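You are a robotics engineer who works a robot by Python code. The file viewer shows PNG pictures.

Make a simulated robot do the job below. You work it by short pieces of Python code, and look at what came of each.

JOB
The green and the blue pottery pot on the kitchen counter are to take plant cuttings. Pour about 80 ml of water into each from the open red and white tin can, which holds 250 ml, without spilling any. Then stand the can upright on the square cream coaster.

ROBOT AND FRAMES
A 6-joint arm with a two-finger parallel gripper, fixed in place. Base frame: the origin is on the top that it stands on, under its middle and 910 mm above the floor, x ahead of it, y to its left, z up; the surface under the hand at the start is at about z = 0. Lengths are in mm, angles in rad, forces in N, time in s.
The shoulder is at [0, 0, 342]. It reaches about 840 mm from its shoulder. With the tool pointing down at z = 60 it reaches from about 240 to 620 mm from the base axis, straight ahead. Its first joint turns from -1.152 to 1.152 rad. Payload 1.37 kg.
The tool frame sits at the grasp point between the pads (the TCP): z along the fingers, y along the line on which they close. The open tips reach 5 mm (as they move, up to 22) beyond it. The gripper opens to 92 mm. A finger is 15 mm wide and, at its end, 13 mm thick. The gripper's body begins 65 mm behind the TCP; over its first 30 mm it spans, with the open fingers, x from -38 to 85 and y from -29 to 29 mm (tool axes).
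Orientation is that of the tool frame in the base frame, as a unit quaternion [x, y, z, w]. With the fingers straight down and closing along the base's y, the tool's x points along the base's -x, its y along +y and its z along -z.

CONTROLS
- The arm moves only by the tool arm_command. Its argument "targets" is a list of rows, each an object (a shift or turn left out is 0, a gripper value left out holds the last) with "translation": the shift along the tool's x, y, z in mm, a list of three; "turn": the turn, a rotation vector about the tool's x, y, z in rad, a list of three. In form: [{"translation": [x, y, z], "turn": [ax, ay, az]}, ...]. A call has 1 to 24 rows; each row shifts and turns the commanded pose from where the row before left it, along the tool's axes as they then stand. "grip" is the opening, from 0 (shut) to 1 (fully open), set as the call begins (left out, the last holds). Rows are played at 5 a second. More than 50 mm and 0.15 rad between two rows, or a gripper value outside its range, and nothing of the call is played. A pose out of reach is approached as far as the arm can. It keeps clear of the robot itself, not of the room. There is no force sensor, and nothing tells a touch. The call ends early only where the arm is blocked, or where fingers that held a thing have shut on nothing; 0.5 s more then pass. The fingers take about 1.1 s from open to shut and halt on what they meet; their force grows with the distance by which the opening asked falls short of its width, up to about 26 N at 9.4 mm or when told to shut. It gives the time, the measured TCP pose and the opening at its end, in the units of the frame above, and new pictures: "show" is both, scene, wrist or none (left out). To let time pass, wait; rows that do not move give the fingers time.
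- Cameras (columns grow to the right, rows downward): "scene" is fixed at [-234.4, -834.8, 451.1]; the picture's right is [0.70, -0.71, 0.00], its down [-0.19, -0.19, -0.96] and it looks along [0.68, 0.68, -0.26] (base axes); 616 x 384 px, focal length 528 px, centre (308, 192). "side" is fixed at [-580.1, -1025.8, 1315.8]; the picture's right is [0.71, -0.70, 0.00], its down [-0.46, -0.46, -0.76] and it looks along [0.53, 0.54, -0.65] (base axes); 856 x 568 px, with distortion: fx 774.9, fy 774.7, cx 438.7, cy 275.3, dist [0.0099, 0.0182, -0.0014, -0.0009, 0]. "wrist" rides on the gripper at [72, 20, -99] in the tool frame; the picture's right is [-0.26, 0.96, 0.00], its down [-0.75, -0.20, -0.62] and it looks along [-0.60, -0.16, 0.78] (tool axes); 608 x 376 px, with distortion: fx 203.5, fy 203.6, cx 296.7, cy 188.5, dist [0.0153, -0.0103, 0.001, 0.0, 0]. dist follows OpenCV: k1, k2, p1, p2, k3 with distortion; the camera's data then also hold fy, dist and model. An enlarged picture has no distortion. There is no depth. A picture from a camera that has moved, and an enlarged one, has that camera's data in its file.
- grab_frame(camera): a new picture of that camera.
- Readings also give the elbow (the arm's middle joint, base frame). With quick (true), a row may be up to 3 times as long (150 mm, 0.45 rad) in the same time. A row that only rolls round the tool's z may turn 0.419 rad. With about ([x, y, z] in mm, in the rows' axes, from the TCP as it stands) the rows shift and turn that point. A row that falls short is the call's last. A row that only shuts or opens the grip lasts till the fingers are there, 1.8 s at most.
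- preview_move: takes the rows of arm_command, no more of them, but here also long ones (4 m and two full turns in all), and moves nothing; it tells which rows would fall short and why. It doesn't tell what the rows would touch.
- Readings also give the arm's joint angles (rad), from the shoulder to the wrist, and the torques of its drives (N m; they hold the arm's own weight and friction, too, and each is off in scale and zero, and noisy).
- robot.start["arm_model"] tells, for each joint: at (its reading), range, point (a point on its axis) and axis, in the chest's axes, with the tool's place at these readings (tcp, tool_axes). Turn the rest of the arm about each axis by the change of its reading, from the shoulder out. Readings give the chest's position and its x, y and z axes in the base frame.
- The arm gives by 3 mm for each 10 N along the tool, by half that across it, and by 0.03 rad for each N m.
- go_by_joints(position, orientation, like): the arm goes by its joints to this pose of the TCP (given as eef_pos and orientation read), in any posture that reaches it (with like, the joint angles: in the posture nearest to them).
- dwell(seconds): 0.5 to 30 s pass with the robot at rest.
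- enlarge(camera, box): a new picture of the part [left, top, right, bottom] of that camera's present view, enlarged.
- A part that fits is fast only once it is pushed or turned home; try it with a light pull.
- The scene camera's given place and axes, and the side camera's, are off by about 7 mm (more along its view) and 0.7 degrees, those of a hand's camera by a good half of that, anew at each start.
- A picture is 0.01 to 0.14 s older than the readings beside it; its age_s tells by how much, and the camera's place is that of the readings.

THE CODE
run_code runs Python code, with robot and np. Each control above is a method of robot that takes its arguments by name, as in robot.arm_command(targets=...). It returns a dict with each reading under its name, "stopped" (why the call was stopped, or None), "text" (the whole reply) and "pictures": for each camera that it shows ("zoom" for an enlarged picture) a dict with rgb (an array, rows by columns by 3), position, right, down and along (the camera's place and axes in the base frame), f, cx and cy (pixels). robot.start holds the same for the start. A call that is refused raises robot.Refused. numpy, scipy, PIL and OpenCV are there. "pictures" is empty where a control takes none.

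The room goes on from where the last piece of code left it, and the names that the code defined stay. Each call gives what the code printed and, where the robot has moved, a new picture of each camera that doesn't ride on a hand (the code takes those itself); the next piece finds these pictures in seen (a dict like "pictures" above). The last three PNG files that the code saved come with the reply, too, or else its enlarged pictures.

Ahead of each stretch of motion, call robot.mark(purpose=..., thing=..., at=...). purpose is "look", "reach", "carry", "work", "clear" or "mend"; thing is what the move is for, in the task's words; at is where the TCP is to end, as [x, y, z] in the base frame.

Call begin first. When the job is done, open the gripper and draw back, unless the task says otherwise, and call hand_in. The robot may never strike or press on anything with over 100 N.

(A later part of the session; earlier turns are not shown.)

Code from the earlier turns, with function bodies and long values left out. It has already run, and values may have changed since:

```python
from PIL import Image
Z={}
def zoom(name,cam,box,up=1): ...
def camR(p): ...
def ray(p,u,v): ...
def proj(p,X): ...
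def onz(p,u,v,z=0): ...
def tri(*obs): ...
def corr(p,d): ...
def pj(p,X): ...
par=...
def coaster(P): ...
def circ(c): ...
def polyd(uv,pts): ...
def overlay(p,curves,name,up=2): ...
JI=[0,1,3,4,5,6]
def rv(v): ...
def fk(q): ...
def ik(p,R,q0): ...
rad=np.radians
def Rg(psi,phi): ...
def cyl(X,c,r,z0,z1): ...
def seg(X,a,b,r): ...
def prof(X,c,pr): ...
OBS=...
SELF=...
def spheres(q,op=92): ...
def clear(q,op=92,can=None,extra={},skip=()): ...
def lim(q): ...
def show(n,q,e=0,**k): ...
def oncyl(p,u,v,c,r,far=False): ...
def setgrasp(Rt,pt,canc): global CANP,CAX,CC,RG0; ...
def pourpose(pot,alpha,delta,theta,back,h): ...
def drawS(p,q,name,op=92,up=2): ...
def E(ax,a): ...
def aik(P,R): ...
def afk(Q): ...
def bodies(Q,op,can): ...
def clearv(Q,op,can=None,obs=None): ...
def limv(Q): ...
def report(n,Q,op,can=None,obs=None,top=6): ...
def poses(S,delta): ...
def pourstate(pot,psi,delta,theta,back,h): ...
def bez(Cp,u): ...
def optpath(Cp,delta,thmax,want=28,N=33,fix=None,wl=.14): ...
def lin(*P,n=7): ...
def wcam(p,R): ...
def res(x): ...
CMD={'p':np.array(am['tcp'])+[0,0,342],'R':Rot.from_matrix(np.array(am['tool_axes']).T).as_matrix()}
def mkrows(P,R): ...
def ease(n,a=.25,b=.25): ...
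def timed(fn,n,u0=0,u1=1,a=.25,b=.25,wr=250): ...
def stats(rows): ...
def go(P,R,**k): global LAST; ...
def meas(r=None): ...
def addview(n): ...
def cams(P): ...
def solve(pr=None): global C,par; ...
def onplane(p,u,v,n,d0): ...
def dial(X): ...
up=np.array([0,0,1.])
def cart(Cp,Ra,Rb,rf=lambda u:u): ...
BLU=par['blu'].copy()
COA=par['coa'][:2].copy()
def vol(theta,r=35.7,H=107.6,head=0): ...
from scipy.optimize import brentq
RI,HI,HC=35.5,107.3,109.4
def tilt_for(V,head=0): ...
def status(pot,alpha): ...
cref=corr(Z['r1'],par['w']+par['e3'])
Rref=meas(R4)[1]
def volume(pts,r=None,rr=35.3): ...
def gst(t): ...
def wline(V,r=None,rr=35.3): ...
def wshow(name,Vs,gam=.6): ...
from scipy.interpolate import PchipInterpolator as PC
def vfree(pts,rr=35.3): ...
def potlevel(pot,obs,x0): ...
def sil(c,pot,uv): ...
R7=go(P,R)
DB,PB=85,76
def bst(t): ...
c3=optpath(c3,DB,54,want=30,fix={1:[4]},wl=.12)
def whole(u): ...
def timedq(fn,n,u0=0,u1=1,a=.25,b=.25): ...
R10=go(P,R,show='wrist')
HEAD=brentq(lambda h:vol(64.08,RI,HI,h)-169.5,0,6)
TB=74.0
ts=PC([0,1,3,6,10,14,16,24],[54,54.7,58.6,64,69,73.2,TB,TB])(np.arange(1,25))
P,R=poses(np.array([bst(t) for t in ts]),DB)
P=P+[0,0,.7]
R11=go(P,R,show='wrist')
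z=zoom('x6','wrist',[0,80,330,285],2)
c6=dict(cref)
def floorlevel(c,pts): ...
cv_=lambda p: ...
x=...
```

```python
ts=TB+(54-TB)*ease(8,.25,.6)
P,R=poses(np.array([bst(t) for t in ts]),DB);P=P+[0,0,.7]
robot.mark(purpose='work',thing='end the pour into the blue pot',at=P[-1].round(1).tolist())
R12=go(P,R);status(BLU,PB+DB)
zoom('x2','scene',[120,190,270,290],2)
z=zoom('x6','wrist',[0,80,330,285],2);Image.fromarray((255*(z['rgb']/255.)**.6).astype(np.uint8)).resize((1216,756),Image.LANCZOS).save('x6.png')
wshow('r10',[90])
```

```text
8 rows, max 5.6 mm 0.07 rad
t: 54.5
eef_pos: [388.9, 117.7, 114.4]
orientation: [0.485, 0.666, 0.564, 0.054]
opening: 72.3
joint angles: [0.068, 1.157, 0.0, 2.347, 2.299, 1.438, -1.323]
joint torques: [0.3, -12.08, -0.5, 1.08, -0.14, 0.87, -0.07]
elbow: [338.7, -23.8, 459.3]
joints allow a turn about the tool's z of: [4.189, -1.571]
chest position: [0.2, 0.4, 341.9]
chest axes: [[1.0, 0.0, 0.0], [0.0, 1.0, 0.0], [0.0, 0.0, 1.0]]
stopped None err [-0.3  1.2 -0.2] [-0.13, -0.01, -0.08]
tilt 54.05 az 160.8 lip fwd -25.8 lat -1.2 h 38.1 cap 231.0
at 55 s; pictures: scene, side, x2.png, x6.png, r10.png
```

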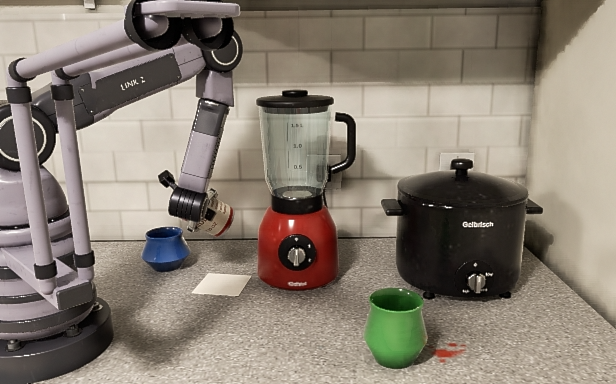

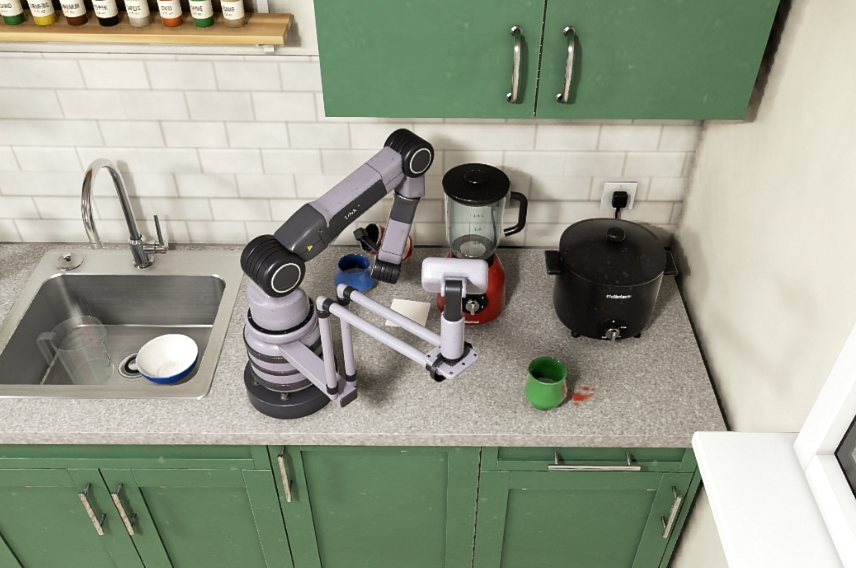

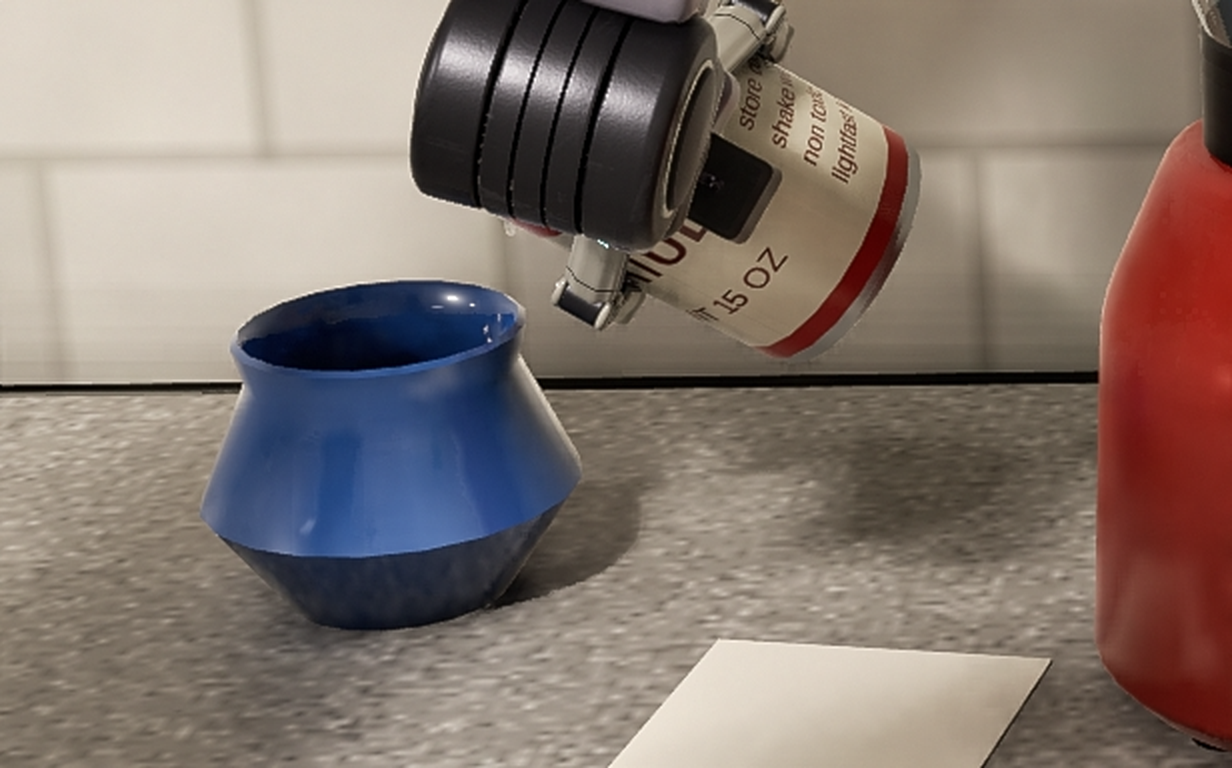

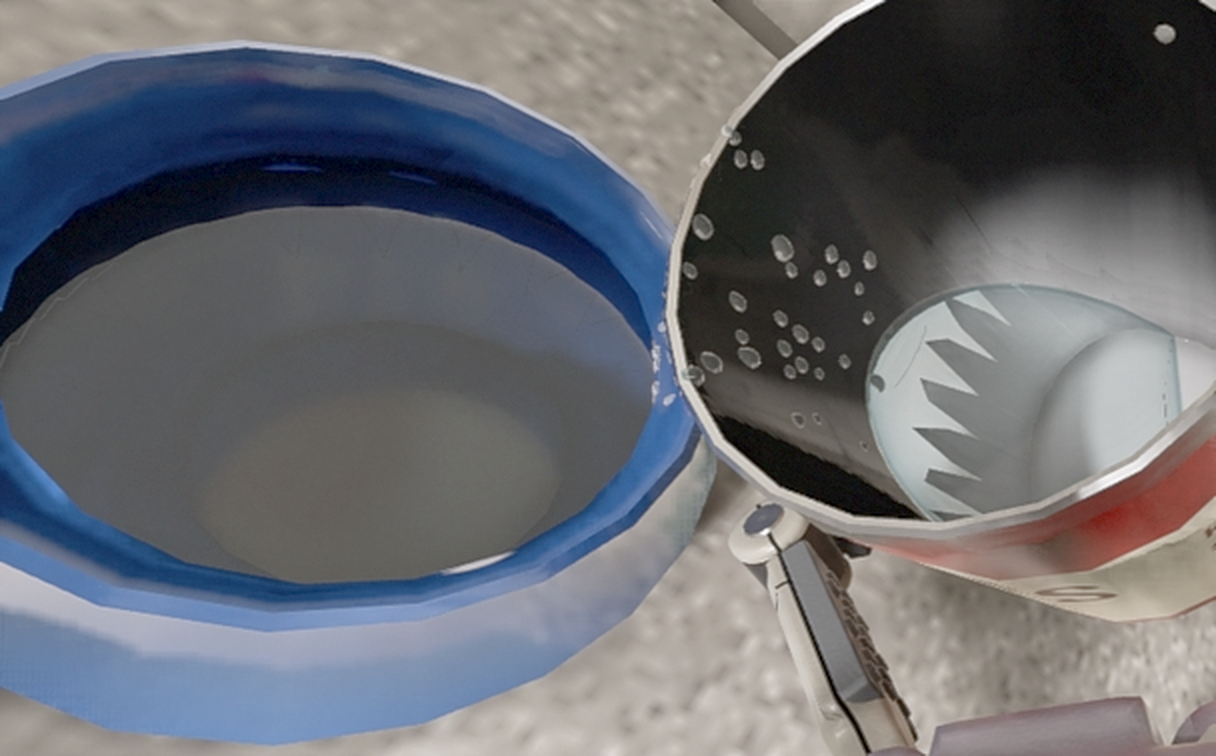

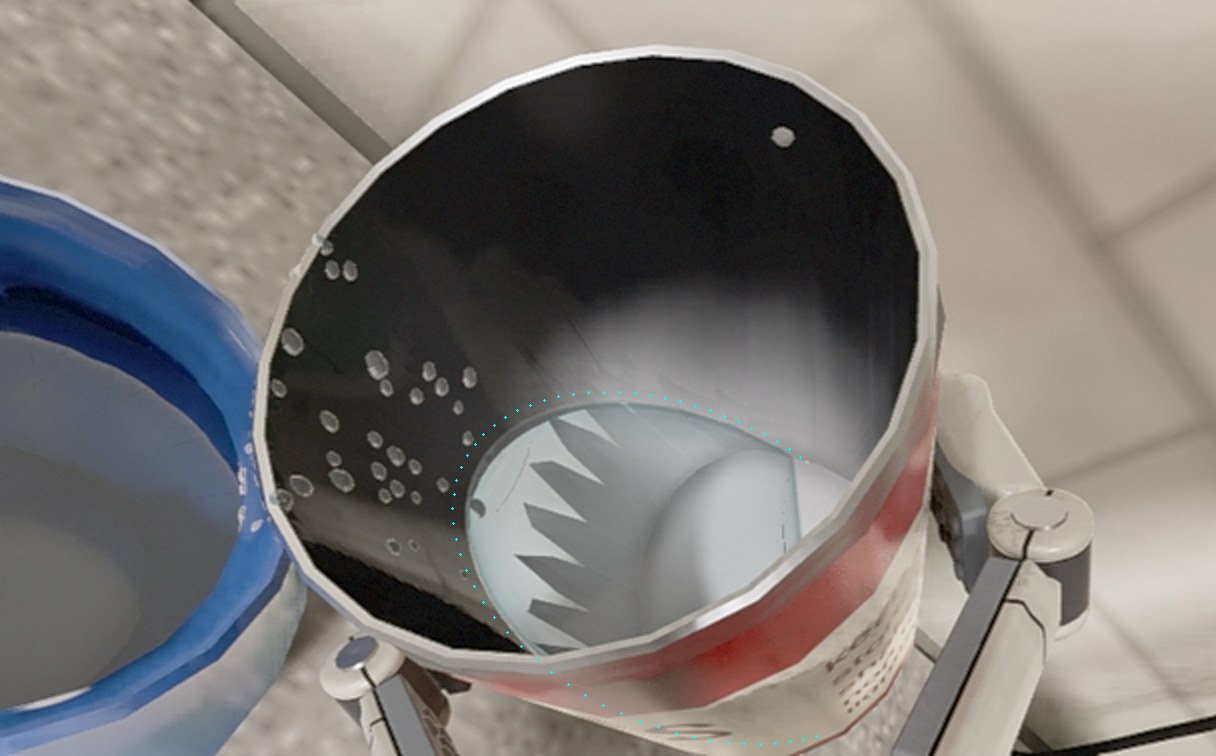

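```python
volume([(528,645),(490,595),(468,535),(472,478),(505,433),(560,406),(630,401),(700,414),(760,438)]);floorlevel(cref,[(796,470),(801,530)])
x=potlevel(BLU,[(corr(Z['x6'],par['w']),[(10,340),(70,282),(160,236),(270,209),(370,206),(480,228),(570,268),(635,330)])],[40,22])
for fl in(3,4,5):
    r0_=x[0]-(x[1]-fl)*.7;print(fl,np.pi/3*(x[1]-fl)*(r0_**2+r0_*x[0]+x[0]**2)/1000)
PC_=32
Rc=poses([0,0,0,PC_,0],DB)[1][0];Pc=np.r_[COA,1.2]-Rc@CC;print(Pc)
for op in(74,86,92):report(f'coaster {op}',aik(Pc,Rc),op,CANP)
sC=np.r_[Pc+[0,0,7],PC_,0]
c4=c3[::-1].copy();c4[0]=bst(54)+[0,0,.7,0,0];c4[-1]=sC;c4[-2]=sC+[0,0,28,3,0];c4[-3]=[335,-10,95,45,0]
c4=optpath(c4,DB,54,want=29,fix={-2:[0,1,4]},wl=.11)
S=bez(c4,np.linspace(0,1,11));Q=aik(*poses(S,DB));print(np.c_[S,Q[:,JI]*100].round().astype(int));report('S4',aik(*poses(bez(c4,np.linspace(0,1,61)),DB)),74,CANP,top=8)
P,R=timedq(lambda u:poses(bez(c4,u),DB),19,a=.25,b=.45);rows=mkrows(P,R);stats(rows);print(robot.preview_move(targets=rows)['text'])
```

```text
levels [-25.9 -25.6 -25.2 -24.8 -24.6 -24.4 -24.6 -24.8 -24.9] head -24.97 tilt 54.05 V 78.8 free-fit tilt 54.9
floor line [-23.9 -24. ] 83.86467330785389
pot water r,z [44.5 23.6 -0.3  0. ] [-0.1  0.4 -0.1  0.   0.2 -0.5  0.4 -0.4 -0.7  0.1]
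3 91.217119945187
4 88.29537747775288
5 85.23796918786269
[331.7 -18.   58.7]
coaster 74 lim [0.6, 0.75, 0.13, 0.61, 0.61, 2.47] [(1, 'counter', 'can', 0), (27, 'blender', 'finger', 0), (37, 'blender', 'can', 0), (44, 'blender', 'elbow', 0), (46, 'counter', 'finger', 0), (65, 'blender', 'fore', 0)]
coaster 86 lim [0.6, 0.75, 0.13, 0.61, 0.61, 2.47] [(1, 'counter', 'can', 0), (24, 'blender', 'finger', 0), (37, 'blender', 'can', 0), (44, 'blender', 'elbow', 0), (48, 'counter', 'finger', 0), (65, 'blender', 'fore', 0)]
coaster 92 lim [0.6, 0.75, 0.13, 0.61, 0.61, 2.47] [(1, 'counter', 'can', 0), (23, 'blender', 'finger', 0), (37, 'blender', 'can', 0), (44, 'blender', 'elbow', 0), (49, 'counter', 'finger', 0), (65, 'blender', 'fore', 0)]
[[ 389  117  115   76   54    7  116  234  229  144 -132]
 [ 386   80  104   64   43   14  117  239  238  143 -116]
 [ 378   54   98   56   32   21  117  242  238  140  -98]
 [ 369   34   96   50   23   28  116  244  234  136  -83]
 [ 358   20   95   47   15   35  116  245  227  132  -70]
 [ 349   10   95   44    8   42  116  245  220  129  -60]
 [ 341    1   95   43    4   47  116  246  215  127  -53]
 [ 335   -6   92   41    1   51  118  246  213  127  -50]
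 [ 332  -12   87   39    0   53  120  246  213  128  -50]
 [ 331  -16   78   36    0   53  124  246  218  132  -51]
 [ 332  -18   66   32    0   52  129  245  225  139  -53]]
S4 lim [0.58, 0.77, 0.11, 0.47, 0.57, 1.68] [(8, 'counter', 'can', 60), (12, 'blue', 'finger', 0), (21, 'blue', 'can', 0), (23, 'cab', 'elbow', 0), (27, 'blender', 'finger', 57), (28, 'blender', 'fore', 10), (28, 'blender', 'can', 21), (41, 'cab', 'upper', 0)]
19 rows, max 13.3 mm 0.105 rad
every row is in reach
at 55 s; pictures: scene, side
```

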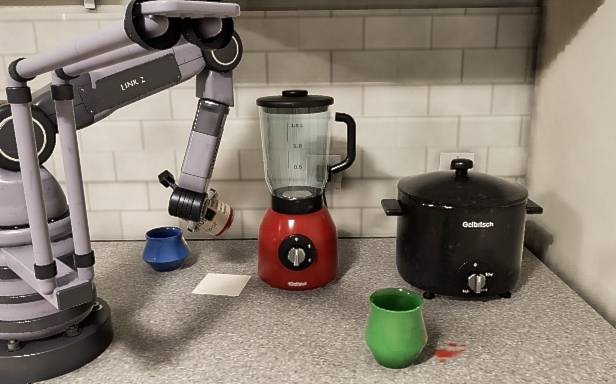

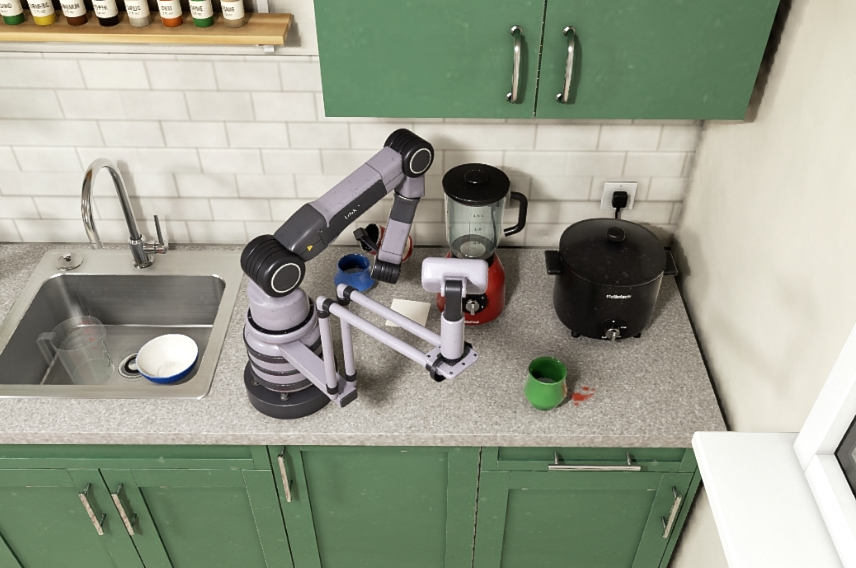

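```python
tin2={'tin':lambda X:cyl(X,COA,37.3,0,111)}
for PC_ in(32,38,44):
    Rc=poses([0,0,0,PC_,0],DB)[1][0];Pc=np.r_[COA,1.2]-Rc@CC;h_=np.array([np.cos(rad(PC_)),np.sin(rad(PC_)),0]);rt=np.cross(h_,up)
    fr=cart([Pc,Pc-45*h_+15*up,Pc-75*h_+32*up+2*rt,Pc-88*h_+58*up+22*rt],Rc,Rc)
    report(f'retreat {PC_}',aik(*fr(np.linspace(0,1,31))),92,None,{**OBS,**SELF,**tin2})
```

```text
retreat 32 lim [0.18, 0.75, -0.01, 0.61, 0.61, 2.33] [(4, 'tin', 'hand', 0), (7, 'tin', 'finger', 0), (23, 'blender', 'finger', 0), (44, 'blender', 'elbow', 0), (49, 'counter', 'finger', 0), (51, 'bracket', 'fore', 30)]
retreat 38 lim [0.18, 0.77, 0.07, 0.73, 0.71, 2.4] [(4, 'tin', 'hand', 0), (7, 'tin', 'finger', 0), (20, 'blender', 'finger', 0), (49, 'counter', 'finger', 0), (57, 'blender', 'elbow', 0), (65, 'bracket', 'fore', 29)]
retreat 44 lim [0.2, 0.79, 0.15, 0.85, 0.8, 2.48] [(4, 'tin', 'hand', 0), (7, 'tin', 'finger', 0), (18, 'blender', 'finger', 0), (49, 'counter', 'finger', 0), (61, 'blender', 'hand', 0), (66, 'counter', 'hand', 0)]
at 55 s; pictures: none, as the robot has not moved
```

```python
PC_=41
Rc=poses([0,0,0,PC_,0],DB)[1][0];Pc=np.r_[COA,1.0]-Rc@CC
sC=np.r_[Pc,PC_,0];c4[-1]=sC;c4[-2]=sC+[0,0,34,0,0]
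c4=optpath(c4,DB,54,want=29,fix={-2:[0,1,3,4]},wl=.11)
report('S4',aik(*poses(bez(c4,np.linspace(0,1,61)),DB)),74,CANP,top=8)
P,R=timedq(lambda u:poses(bez(c4,u),DB),22,a=.22,b=.55);print(P[-8:])
robot.mark(purpose='carry',thing='tin can onto the square cream coaster',at=Pc.round(1).tolist())
R13=go(P,R,show='wrist');pm,Rm=meas();print('can bottom',pm+Rm@CC,'axis',(Rm@CAX).round(4).tolist())
zoom('x2','scene',[160,225,290,305],2)
Image.fromarray(R13['pictures']['wrist']['rgb']).resize((1216,752),Image.LANCZOS).save('w.png')
wshow('r11',[85])
```

```text
S4 lim [0.56, 0.78, 0.11, 0.47, 0.57, 1.68] [(1, 'counter', 'can', 60), (12, 'blue', 'finger', 0), (21, 'blue', 'can', 0), (23, 'cab', 'elbow', 0), (25, 'blender', 'finger', 60), (28, 'blender', 'fore', 10), (28, 'blender', 'can', 20), (41, 'cab', 'upper', 0)]
[[336.9  -1.2  91.9]
 [332.4  -8.2  86.8]
 [331.1 -13.9  78.4]
 [331.4 -16.8  70.4]
 [331.7 -17.9  64.4]
 [331.8 -18.2  60.7]
 [331.8 -18.2  58.9]
 [331.8 -18.2  58.5]]
22 rows, max 11.7 mm 0.092 rad
t: 59.0
eef_pos: [333.2, -18.1, 58.5]
orientation: [0.81, 0.306, 0.467, -0.179]
opening: 72.3
joint angles: [0.562, 1.274, 0.0, 2.367, 2.068, 1.241, -0.503]
joint torques: [-0.22, -10.94, -0.63, 2.22, -0.21, 0.56, -0.08]
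elbow: [296.1, -183.9, 418.8]
joints allow a turn about the tool's z of: [3.491, -2.443]
chest position: [0.2, 0.4, 341.9]
chest axes: [[1.0, 0.0, 0.0], [0.0, 1.0, 0.0], [0.0, 0.0, 1.0]]
stopped None err [1.4 0.1 0. ] [-0.08, 0.1, 0.44]
can bottom [334.8 -17.3   1. ] axis [0.0018, 0.0014, 1.0]
at 59 s; pictures: scene, side, x2.png, w.png, r11.png
```

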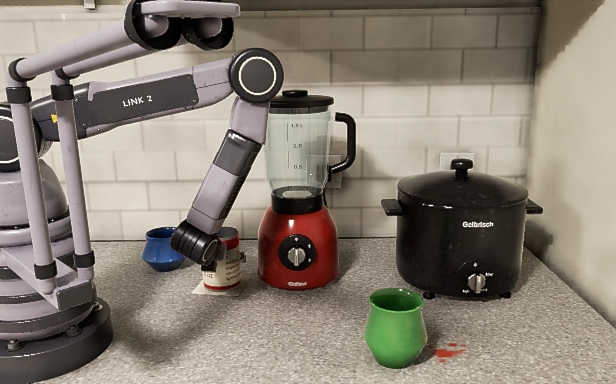

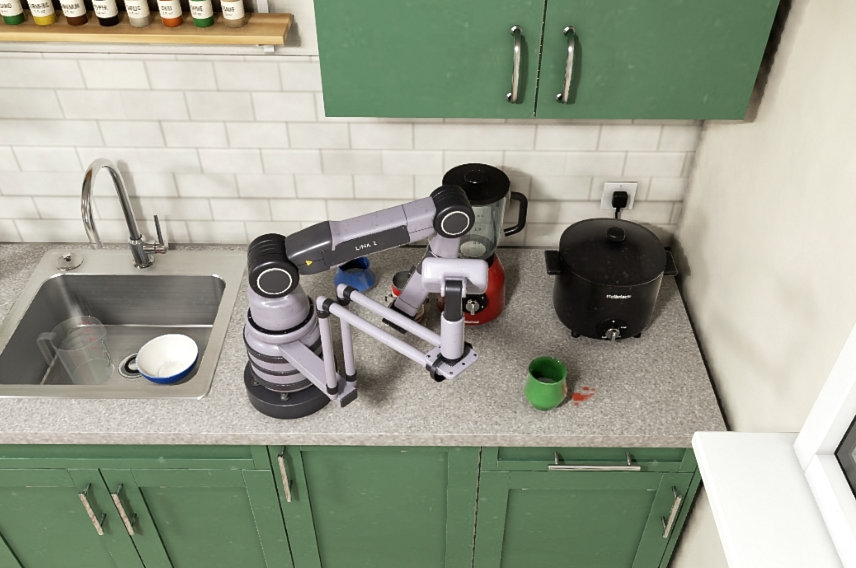

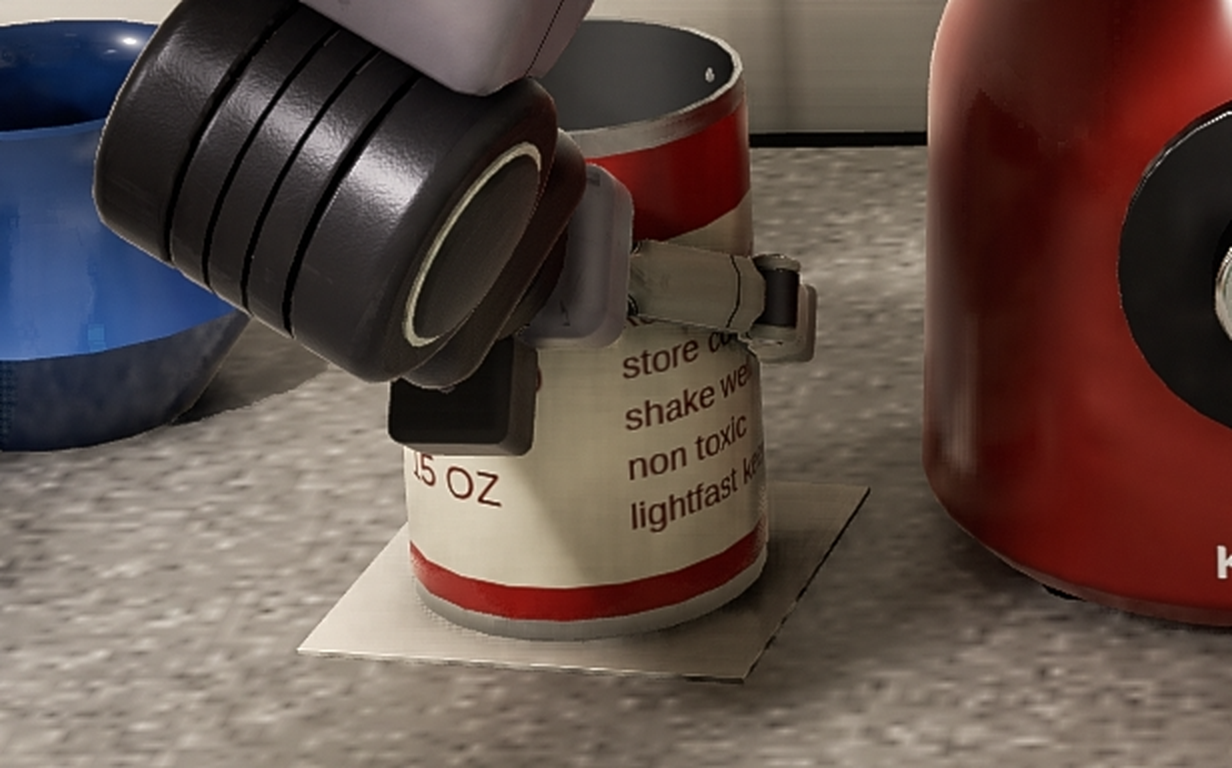

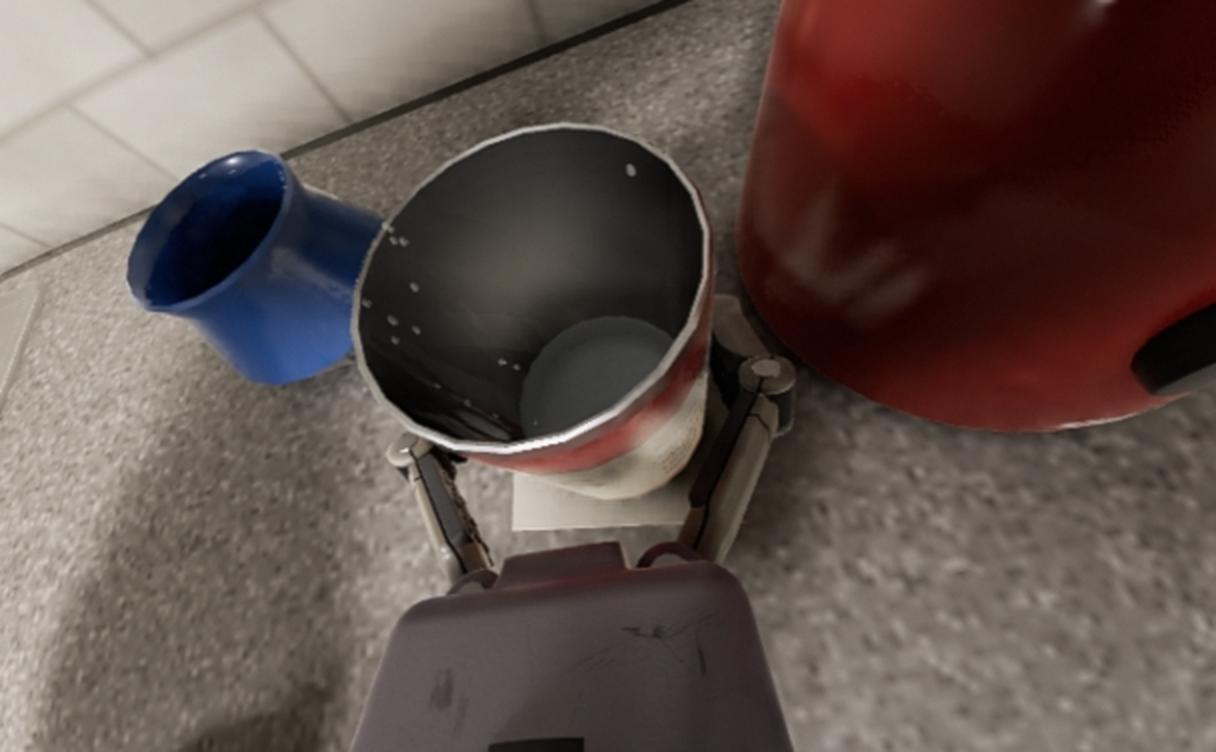

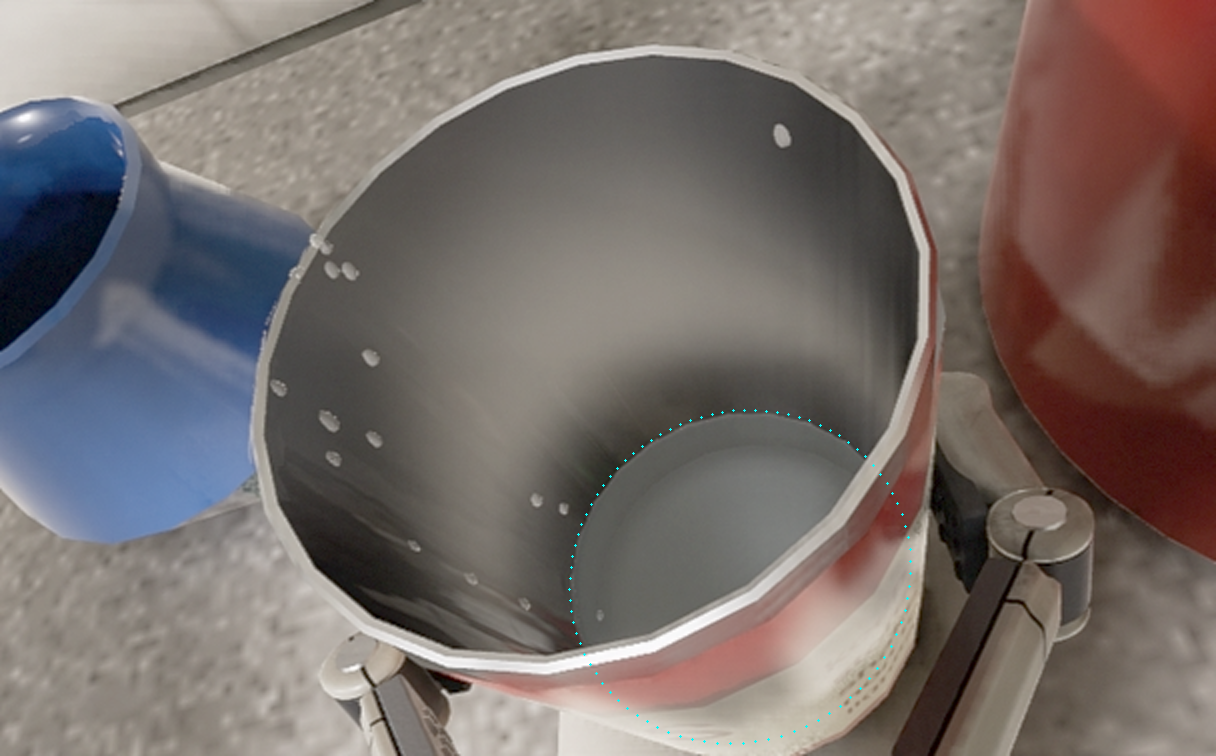

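```python
h_=np.array([np.cos(rad(PC_)),np.sin(rad(PC_)),0]);rt=np.cross(h_,up)
fr=cart([Pc,Pc-45*h_+15*up,Pc-78*h_+32*up+2*rt,Pc-94*h_+60*up+22*rt],Rc,Rc)
P,R=timed(fr,9,a=.35,b=.35);report('retreat',aik(P,R),92,None,{**OBS,**SELF,**tin2})
pv=robot.preview_move(targets=mkrows(P,R))['text'];print(pv)
robot.mark(purpose='clear',thing='tin can on the coaster',at=P[-1].round(1).tolist())
r=go([CMD['p']],[CMD['R']],grip=1.0)
if r['opening']>88 and 'every row' in pv:
    R14=go(P,R,show='wrist')
    Image.fromarray(R14['pictures']['wrist']['rgb']).resize((1216,752),Image.LANCZOS).save('w.png')
zoom('x2','scene',[120,200,300,312],2);zoom('x5','side',[310,200,680,445],2);
```

```text
retreat lim [0.17, 0.78, 0.11, 0.8, 0.76, 2.44] [(7, 'tin', 'hand', 0), (7, 'tin', 'finger', 0), (20, 'blender', 'finger', 0), (50, 'counter', 'finger', 0), (65, 'blender', 'elbow', 0), (65, 'blender', 'hand', 0)]
every row is in reach
1 rows, max 0.0 mm 0.0 rad
t: 59.8
eef_pos: [331.7, -18.5, 57.5]
orientation: [0.812, 0.302, 0.468, -0.176]
opening: 92.0
joint angles: [0.56, 1.279, 0.0, 2.368, 2.079, 1.25, -0.506]
joint torques: [0.4, -10.55, -0.48, 1.78, -0.2, 0.59, -0.06]
elbow: [296.2, -184.1, 412.3]
joints allow a turn about the tool's z of: [3.491, -2.443]
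chest position: [0.2, 0.4, 341.9]
chest axes: [[1.0, 0.0, 0.0], [0.0, 1.0, 0.0], [0.0, 0.0, 1.0]]
stopped None err [-0.1 -0.3 -1. ] [-0.15, 0.1, -0.18]
9 rows, max 19.0 mm 0.0 rad
t: 61.9
eef_pos: [275.3, -97.1, 118.8]
orientation: [0.812, 0.302, 0.468, -0.176]
opening: 92.0
joint angles: [0.948, 1.065, 0.0, 2.449, 1.693, 1.052, -0.424]
joint torques: [0.22, -10.27, -0.54, 1.36, -0.11, 0.58, -0.05]
elbow: [189.1, -267.1, 489.1]
joints allow a turn about the tool's z of: [3.316, -2.443]
chest position: [0.2, 0.4, 341.9]
chest axes: [[1.0, 0.0, 0.0], [0.0, 1.0, 0.0], [0.0, 0.0, 1.0]]
stopped None err [ 0.  -0.6  0.3] [-0.15, 0.1, -0.18]
at 62 s; pictures: scene, side, w.png, x2.png, x5.png
```

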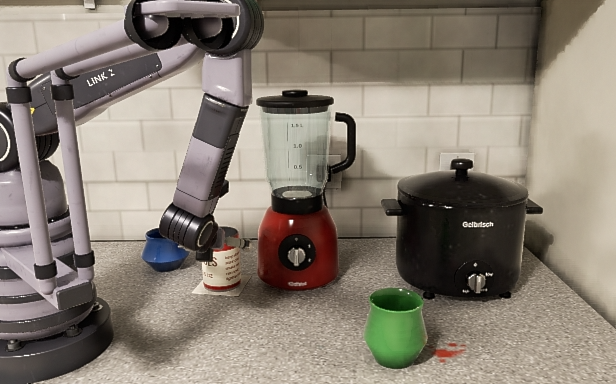

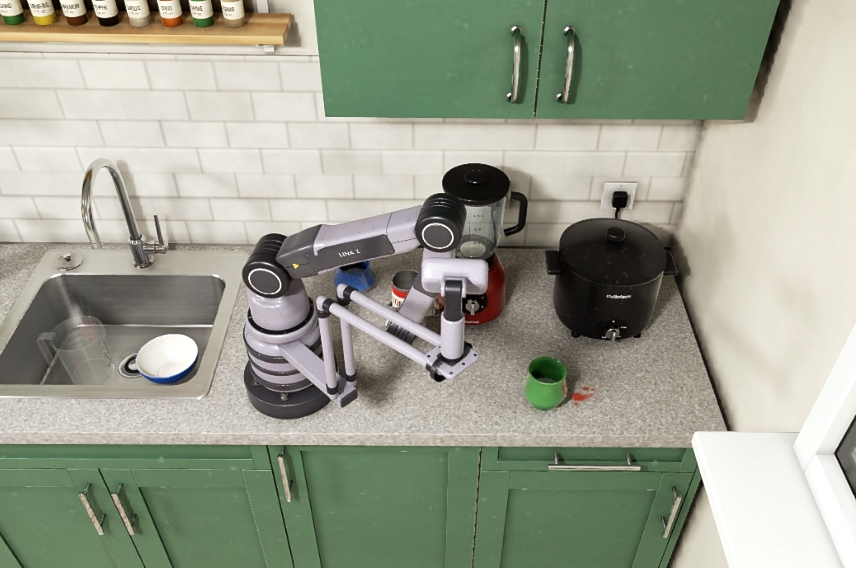

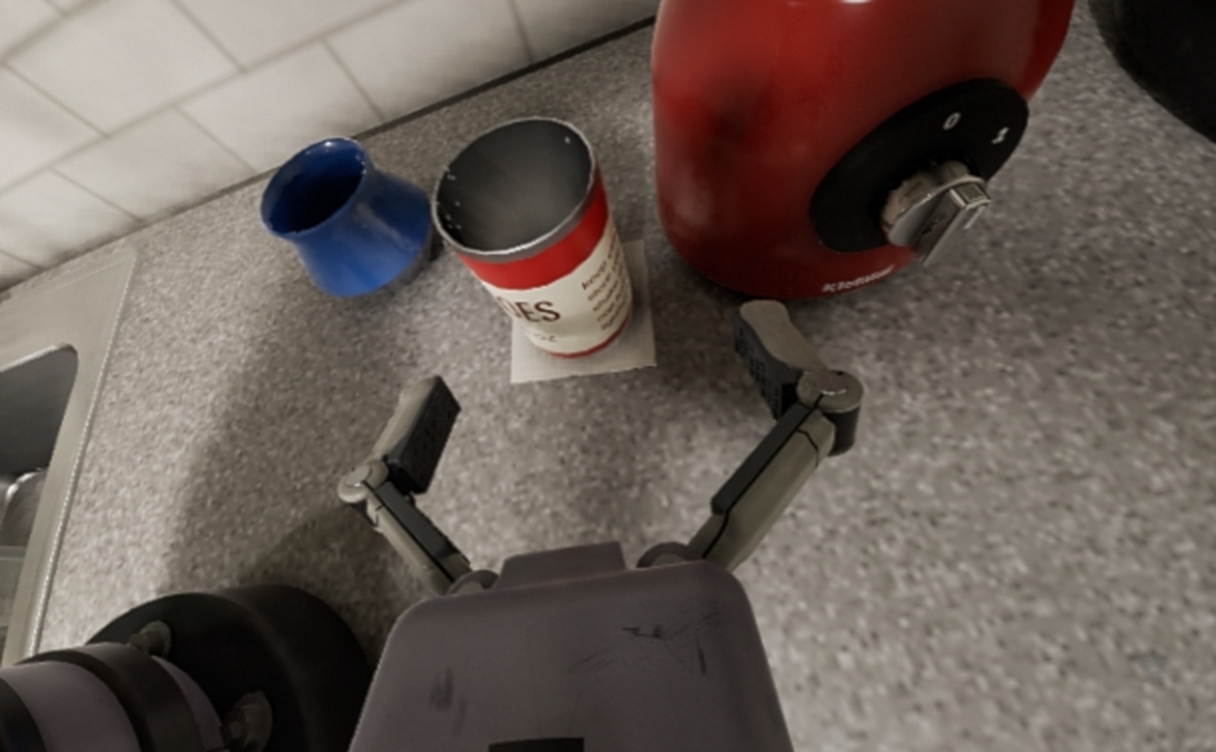

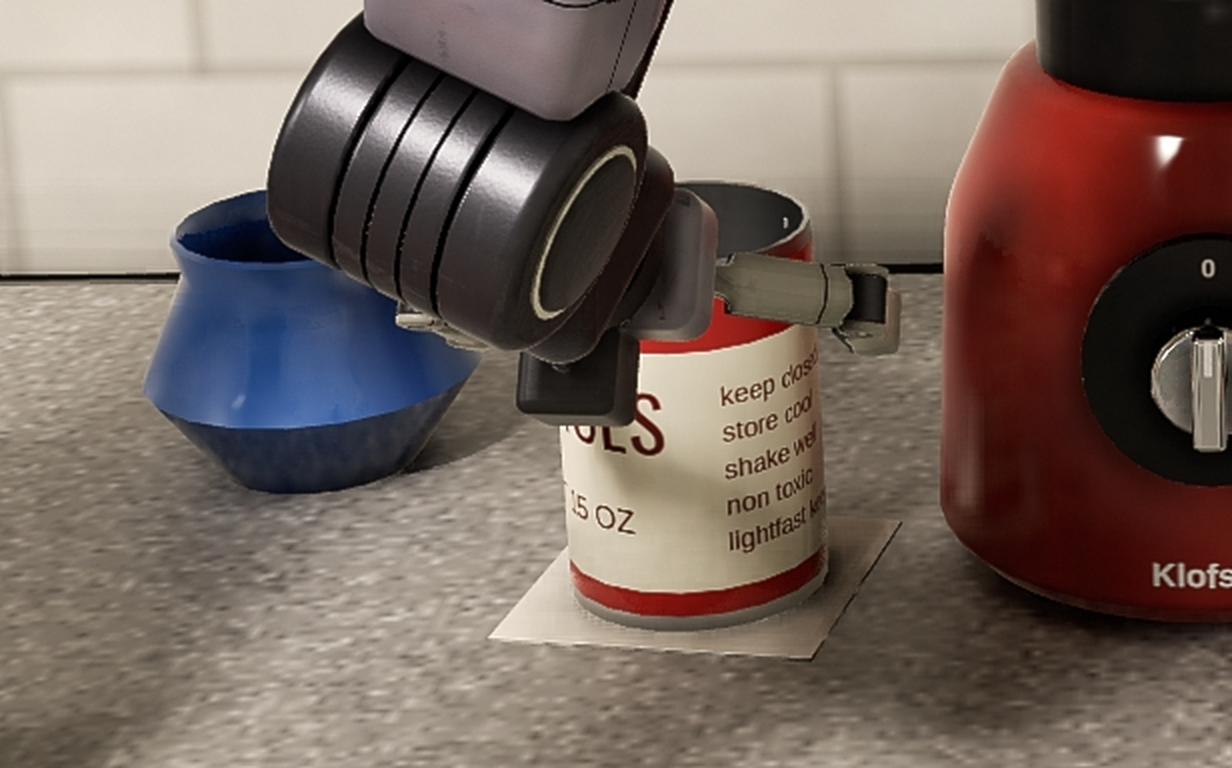

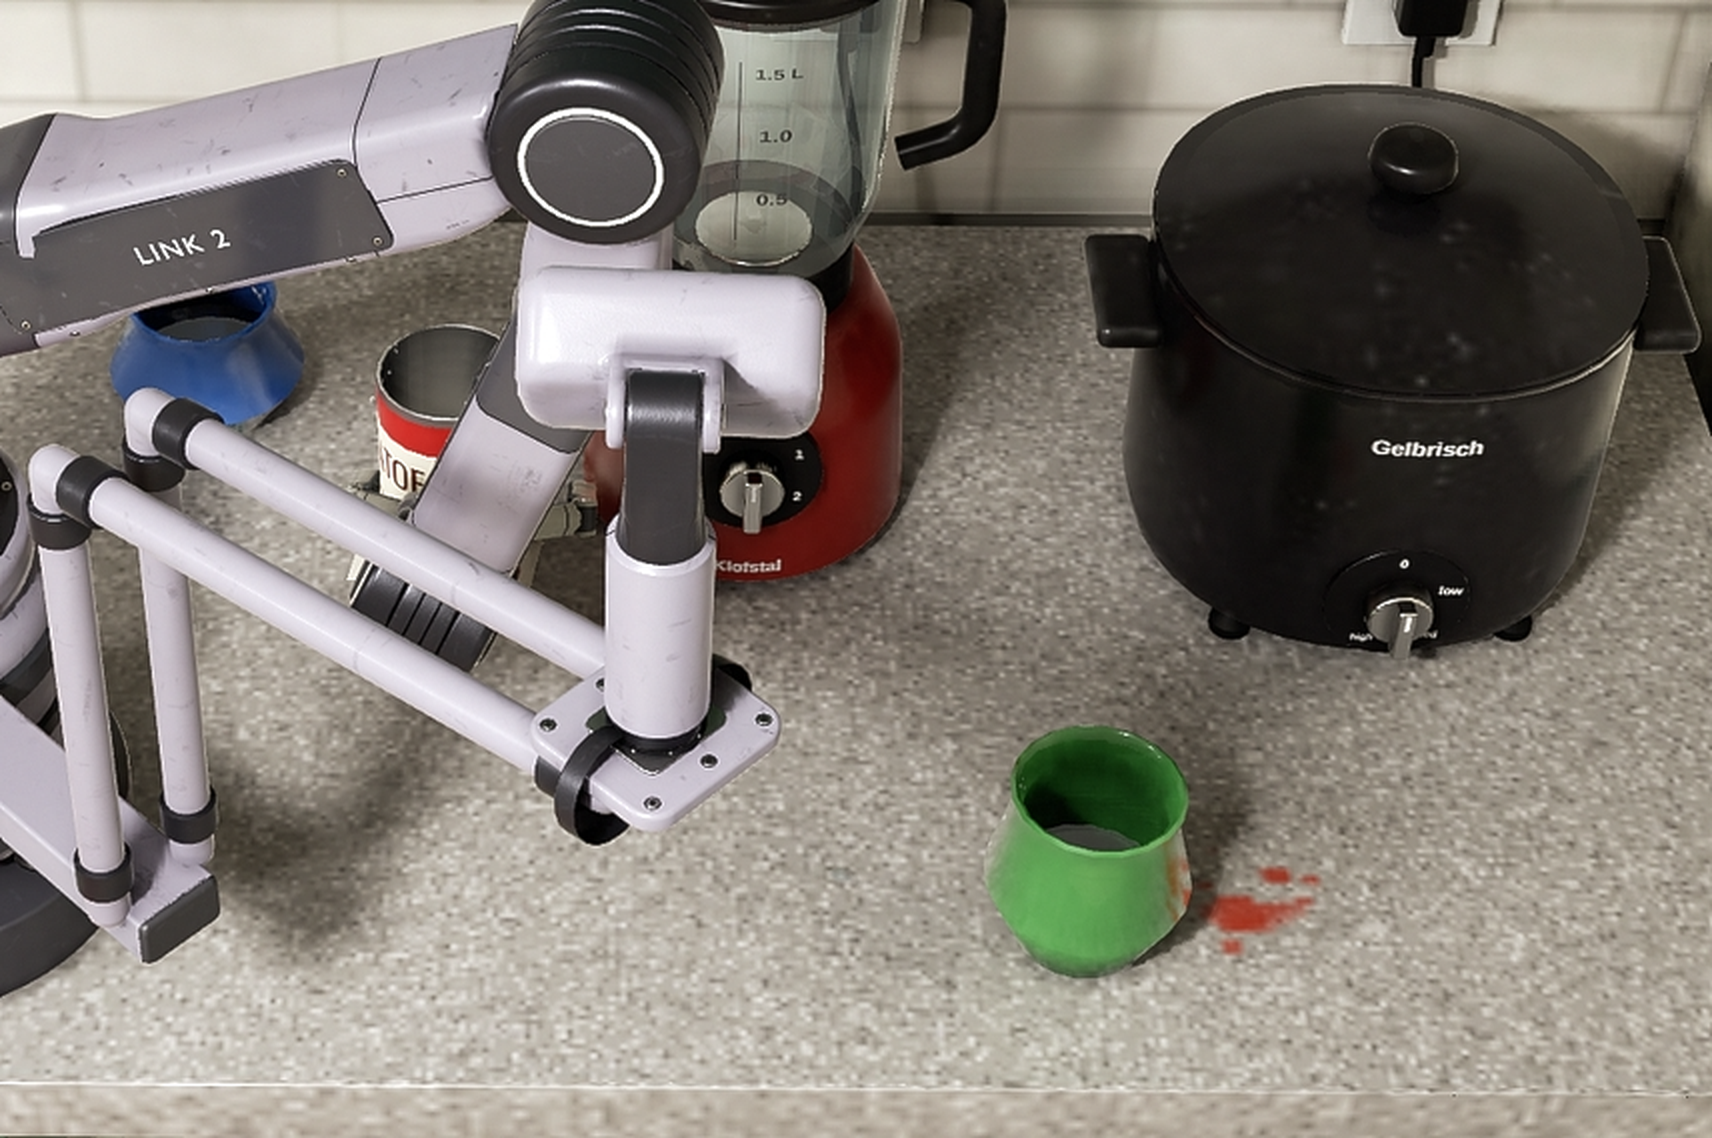

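Request:
hand_in()

```text
Handed in.
```

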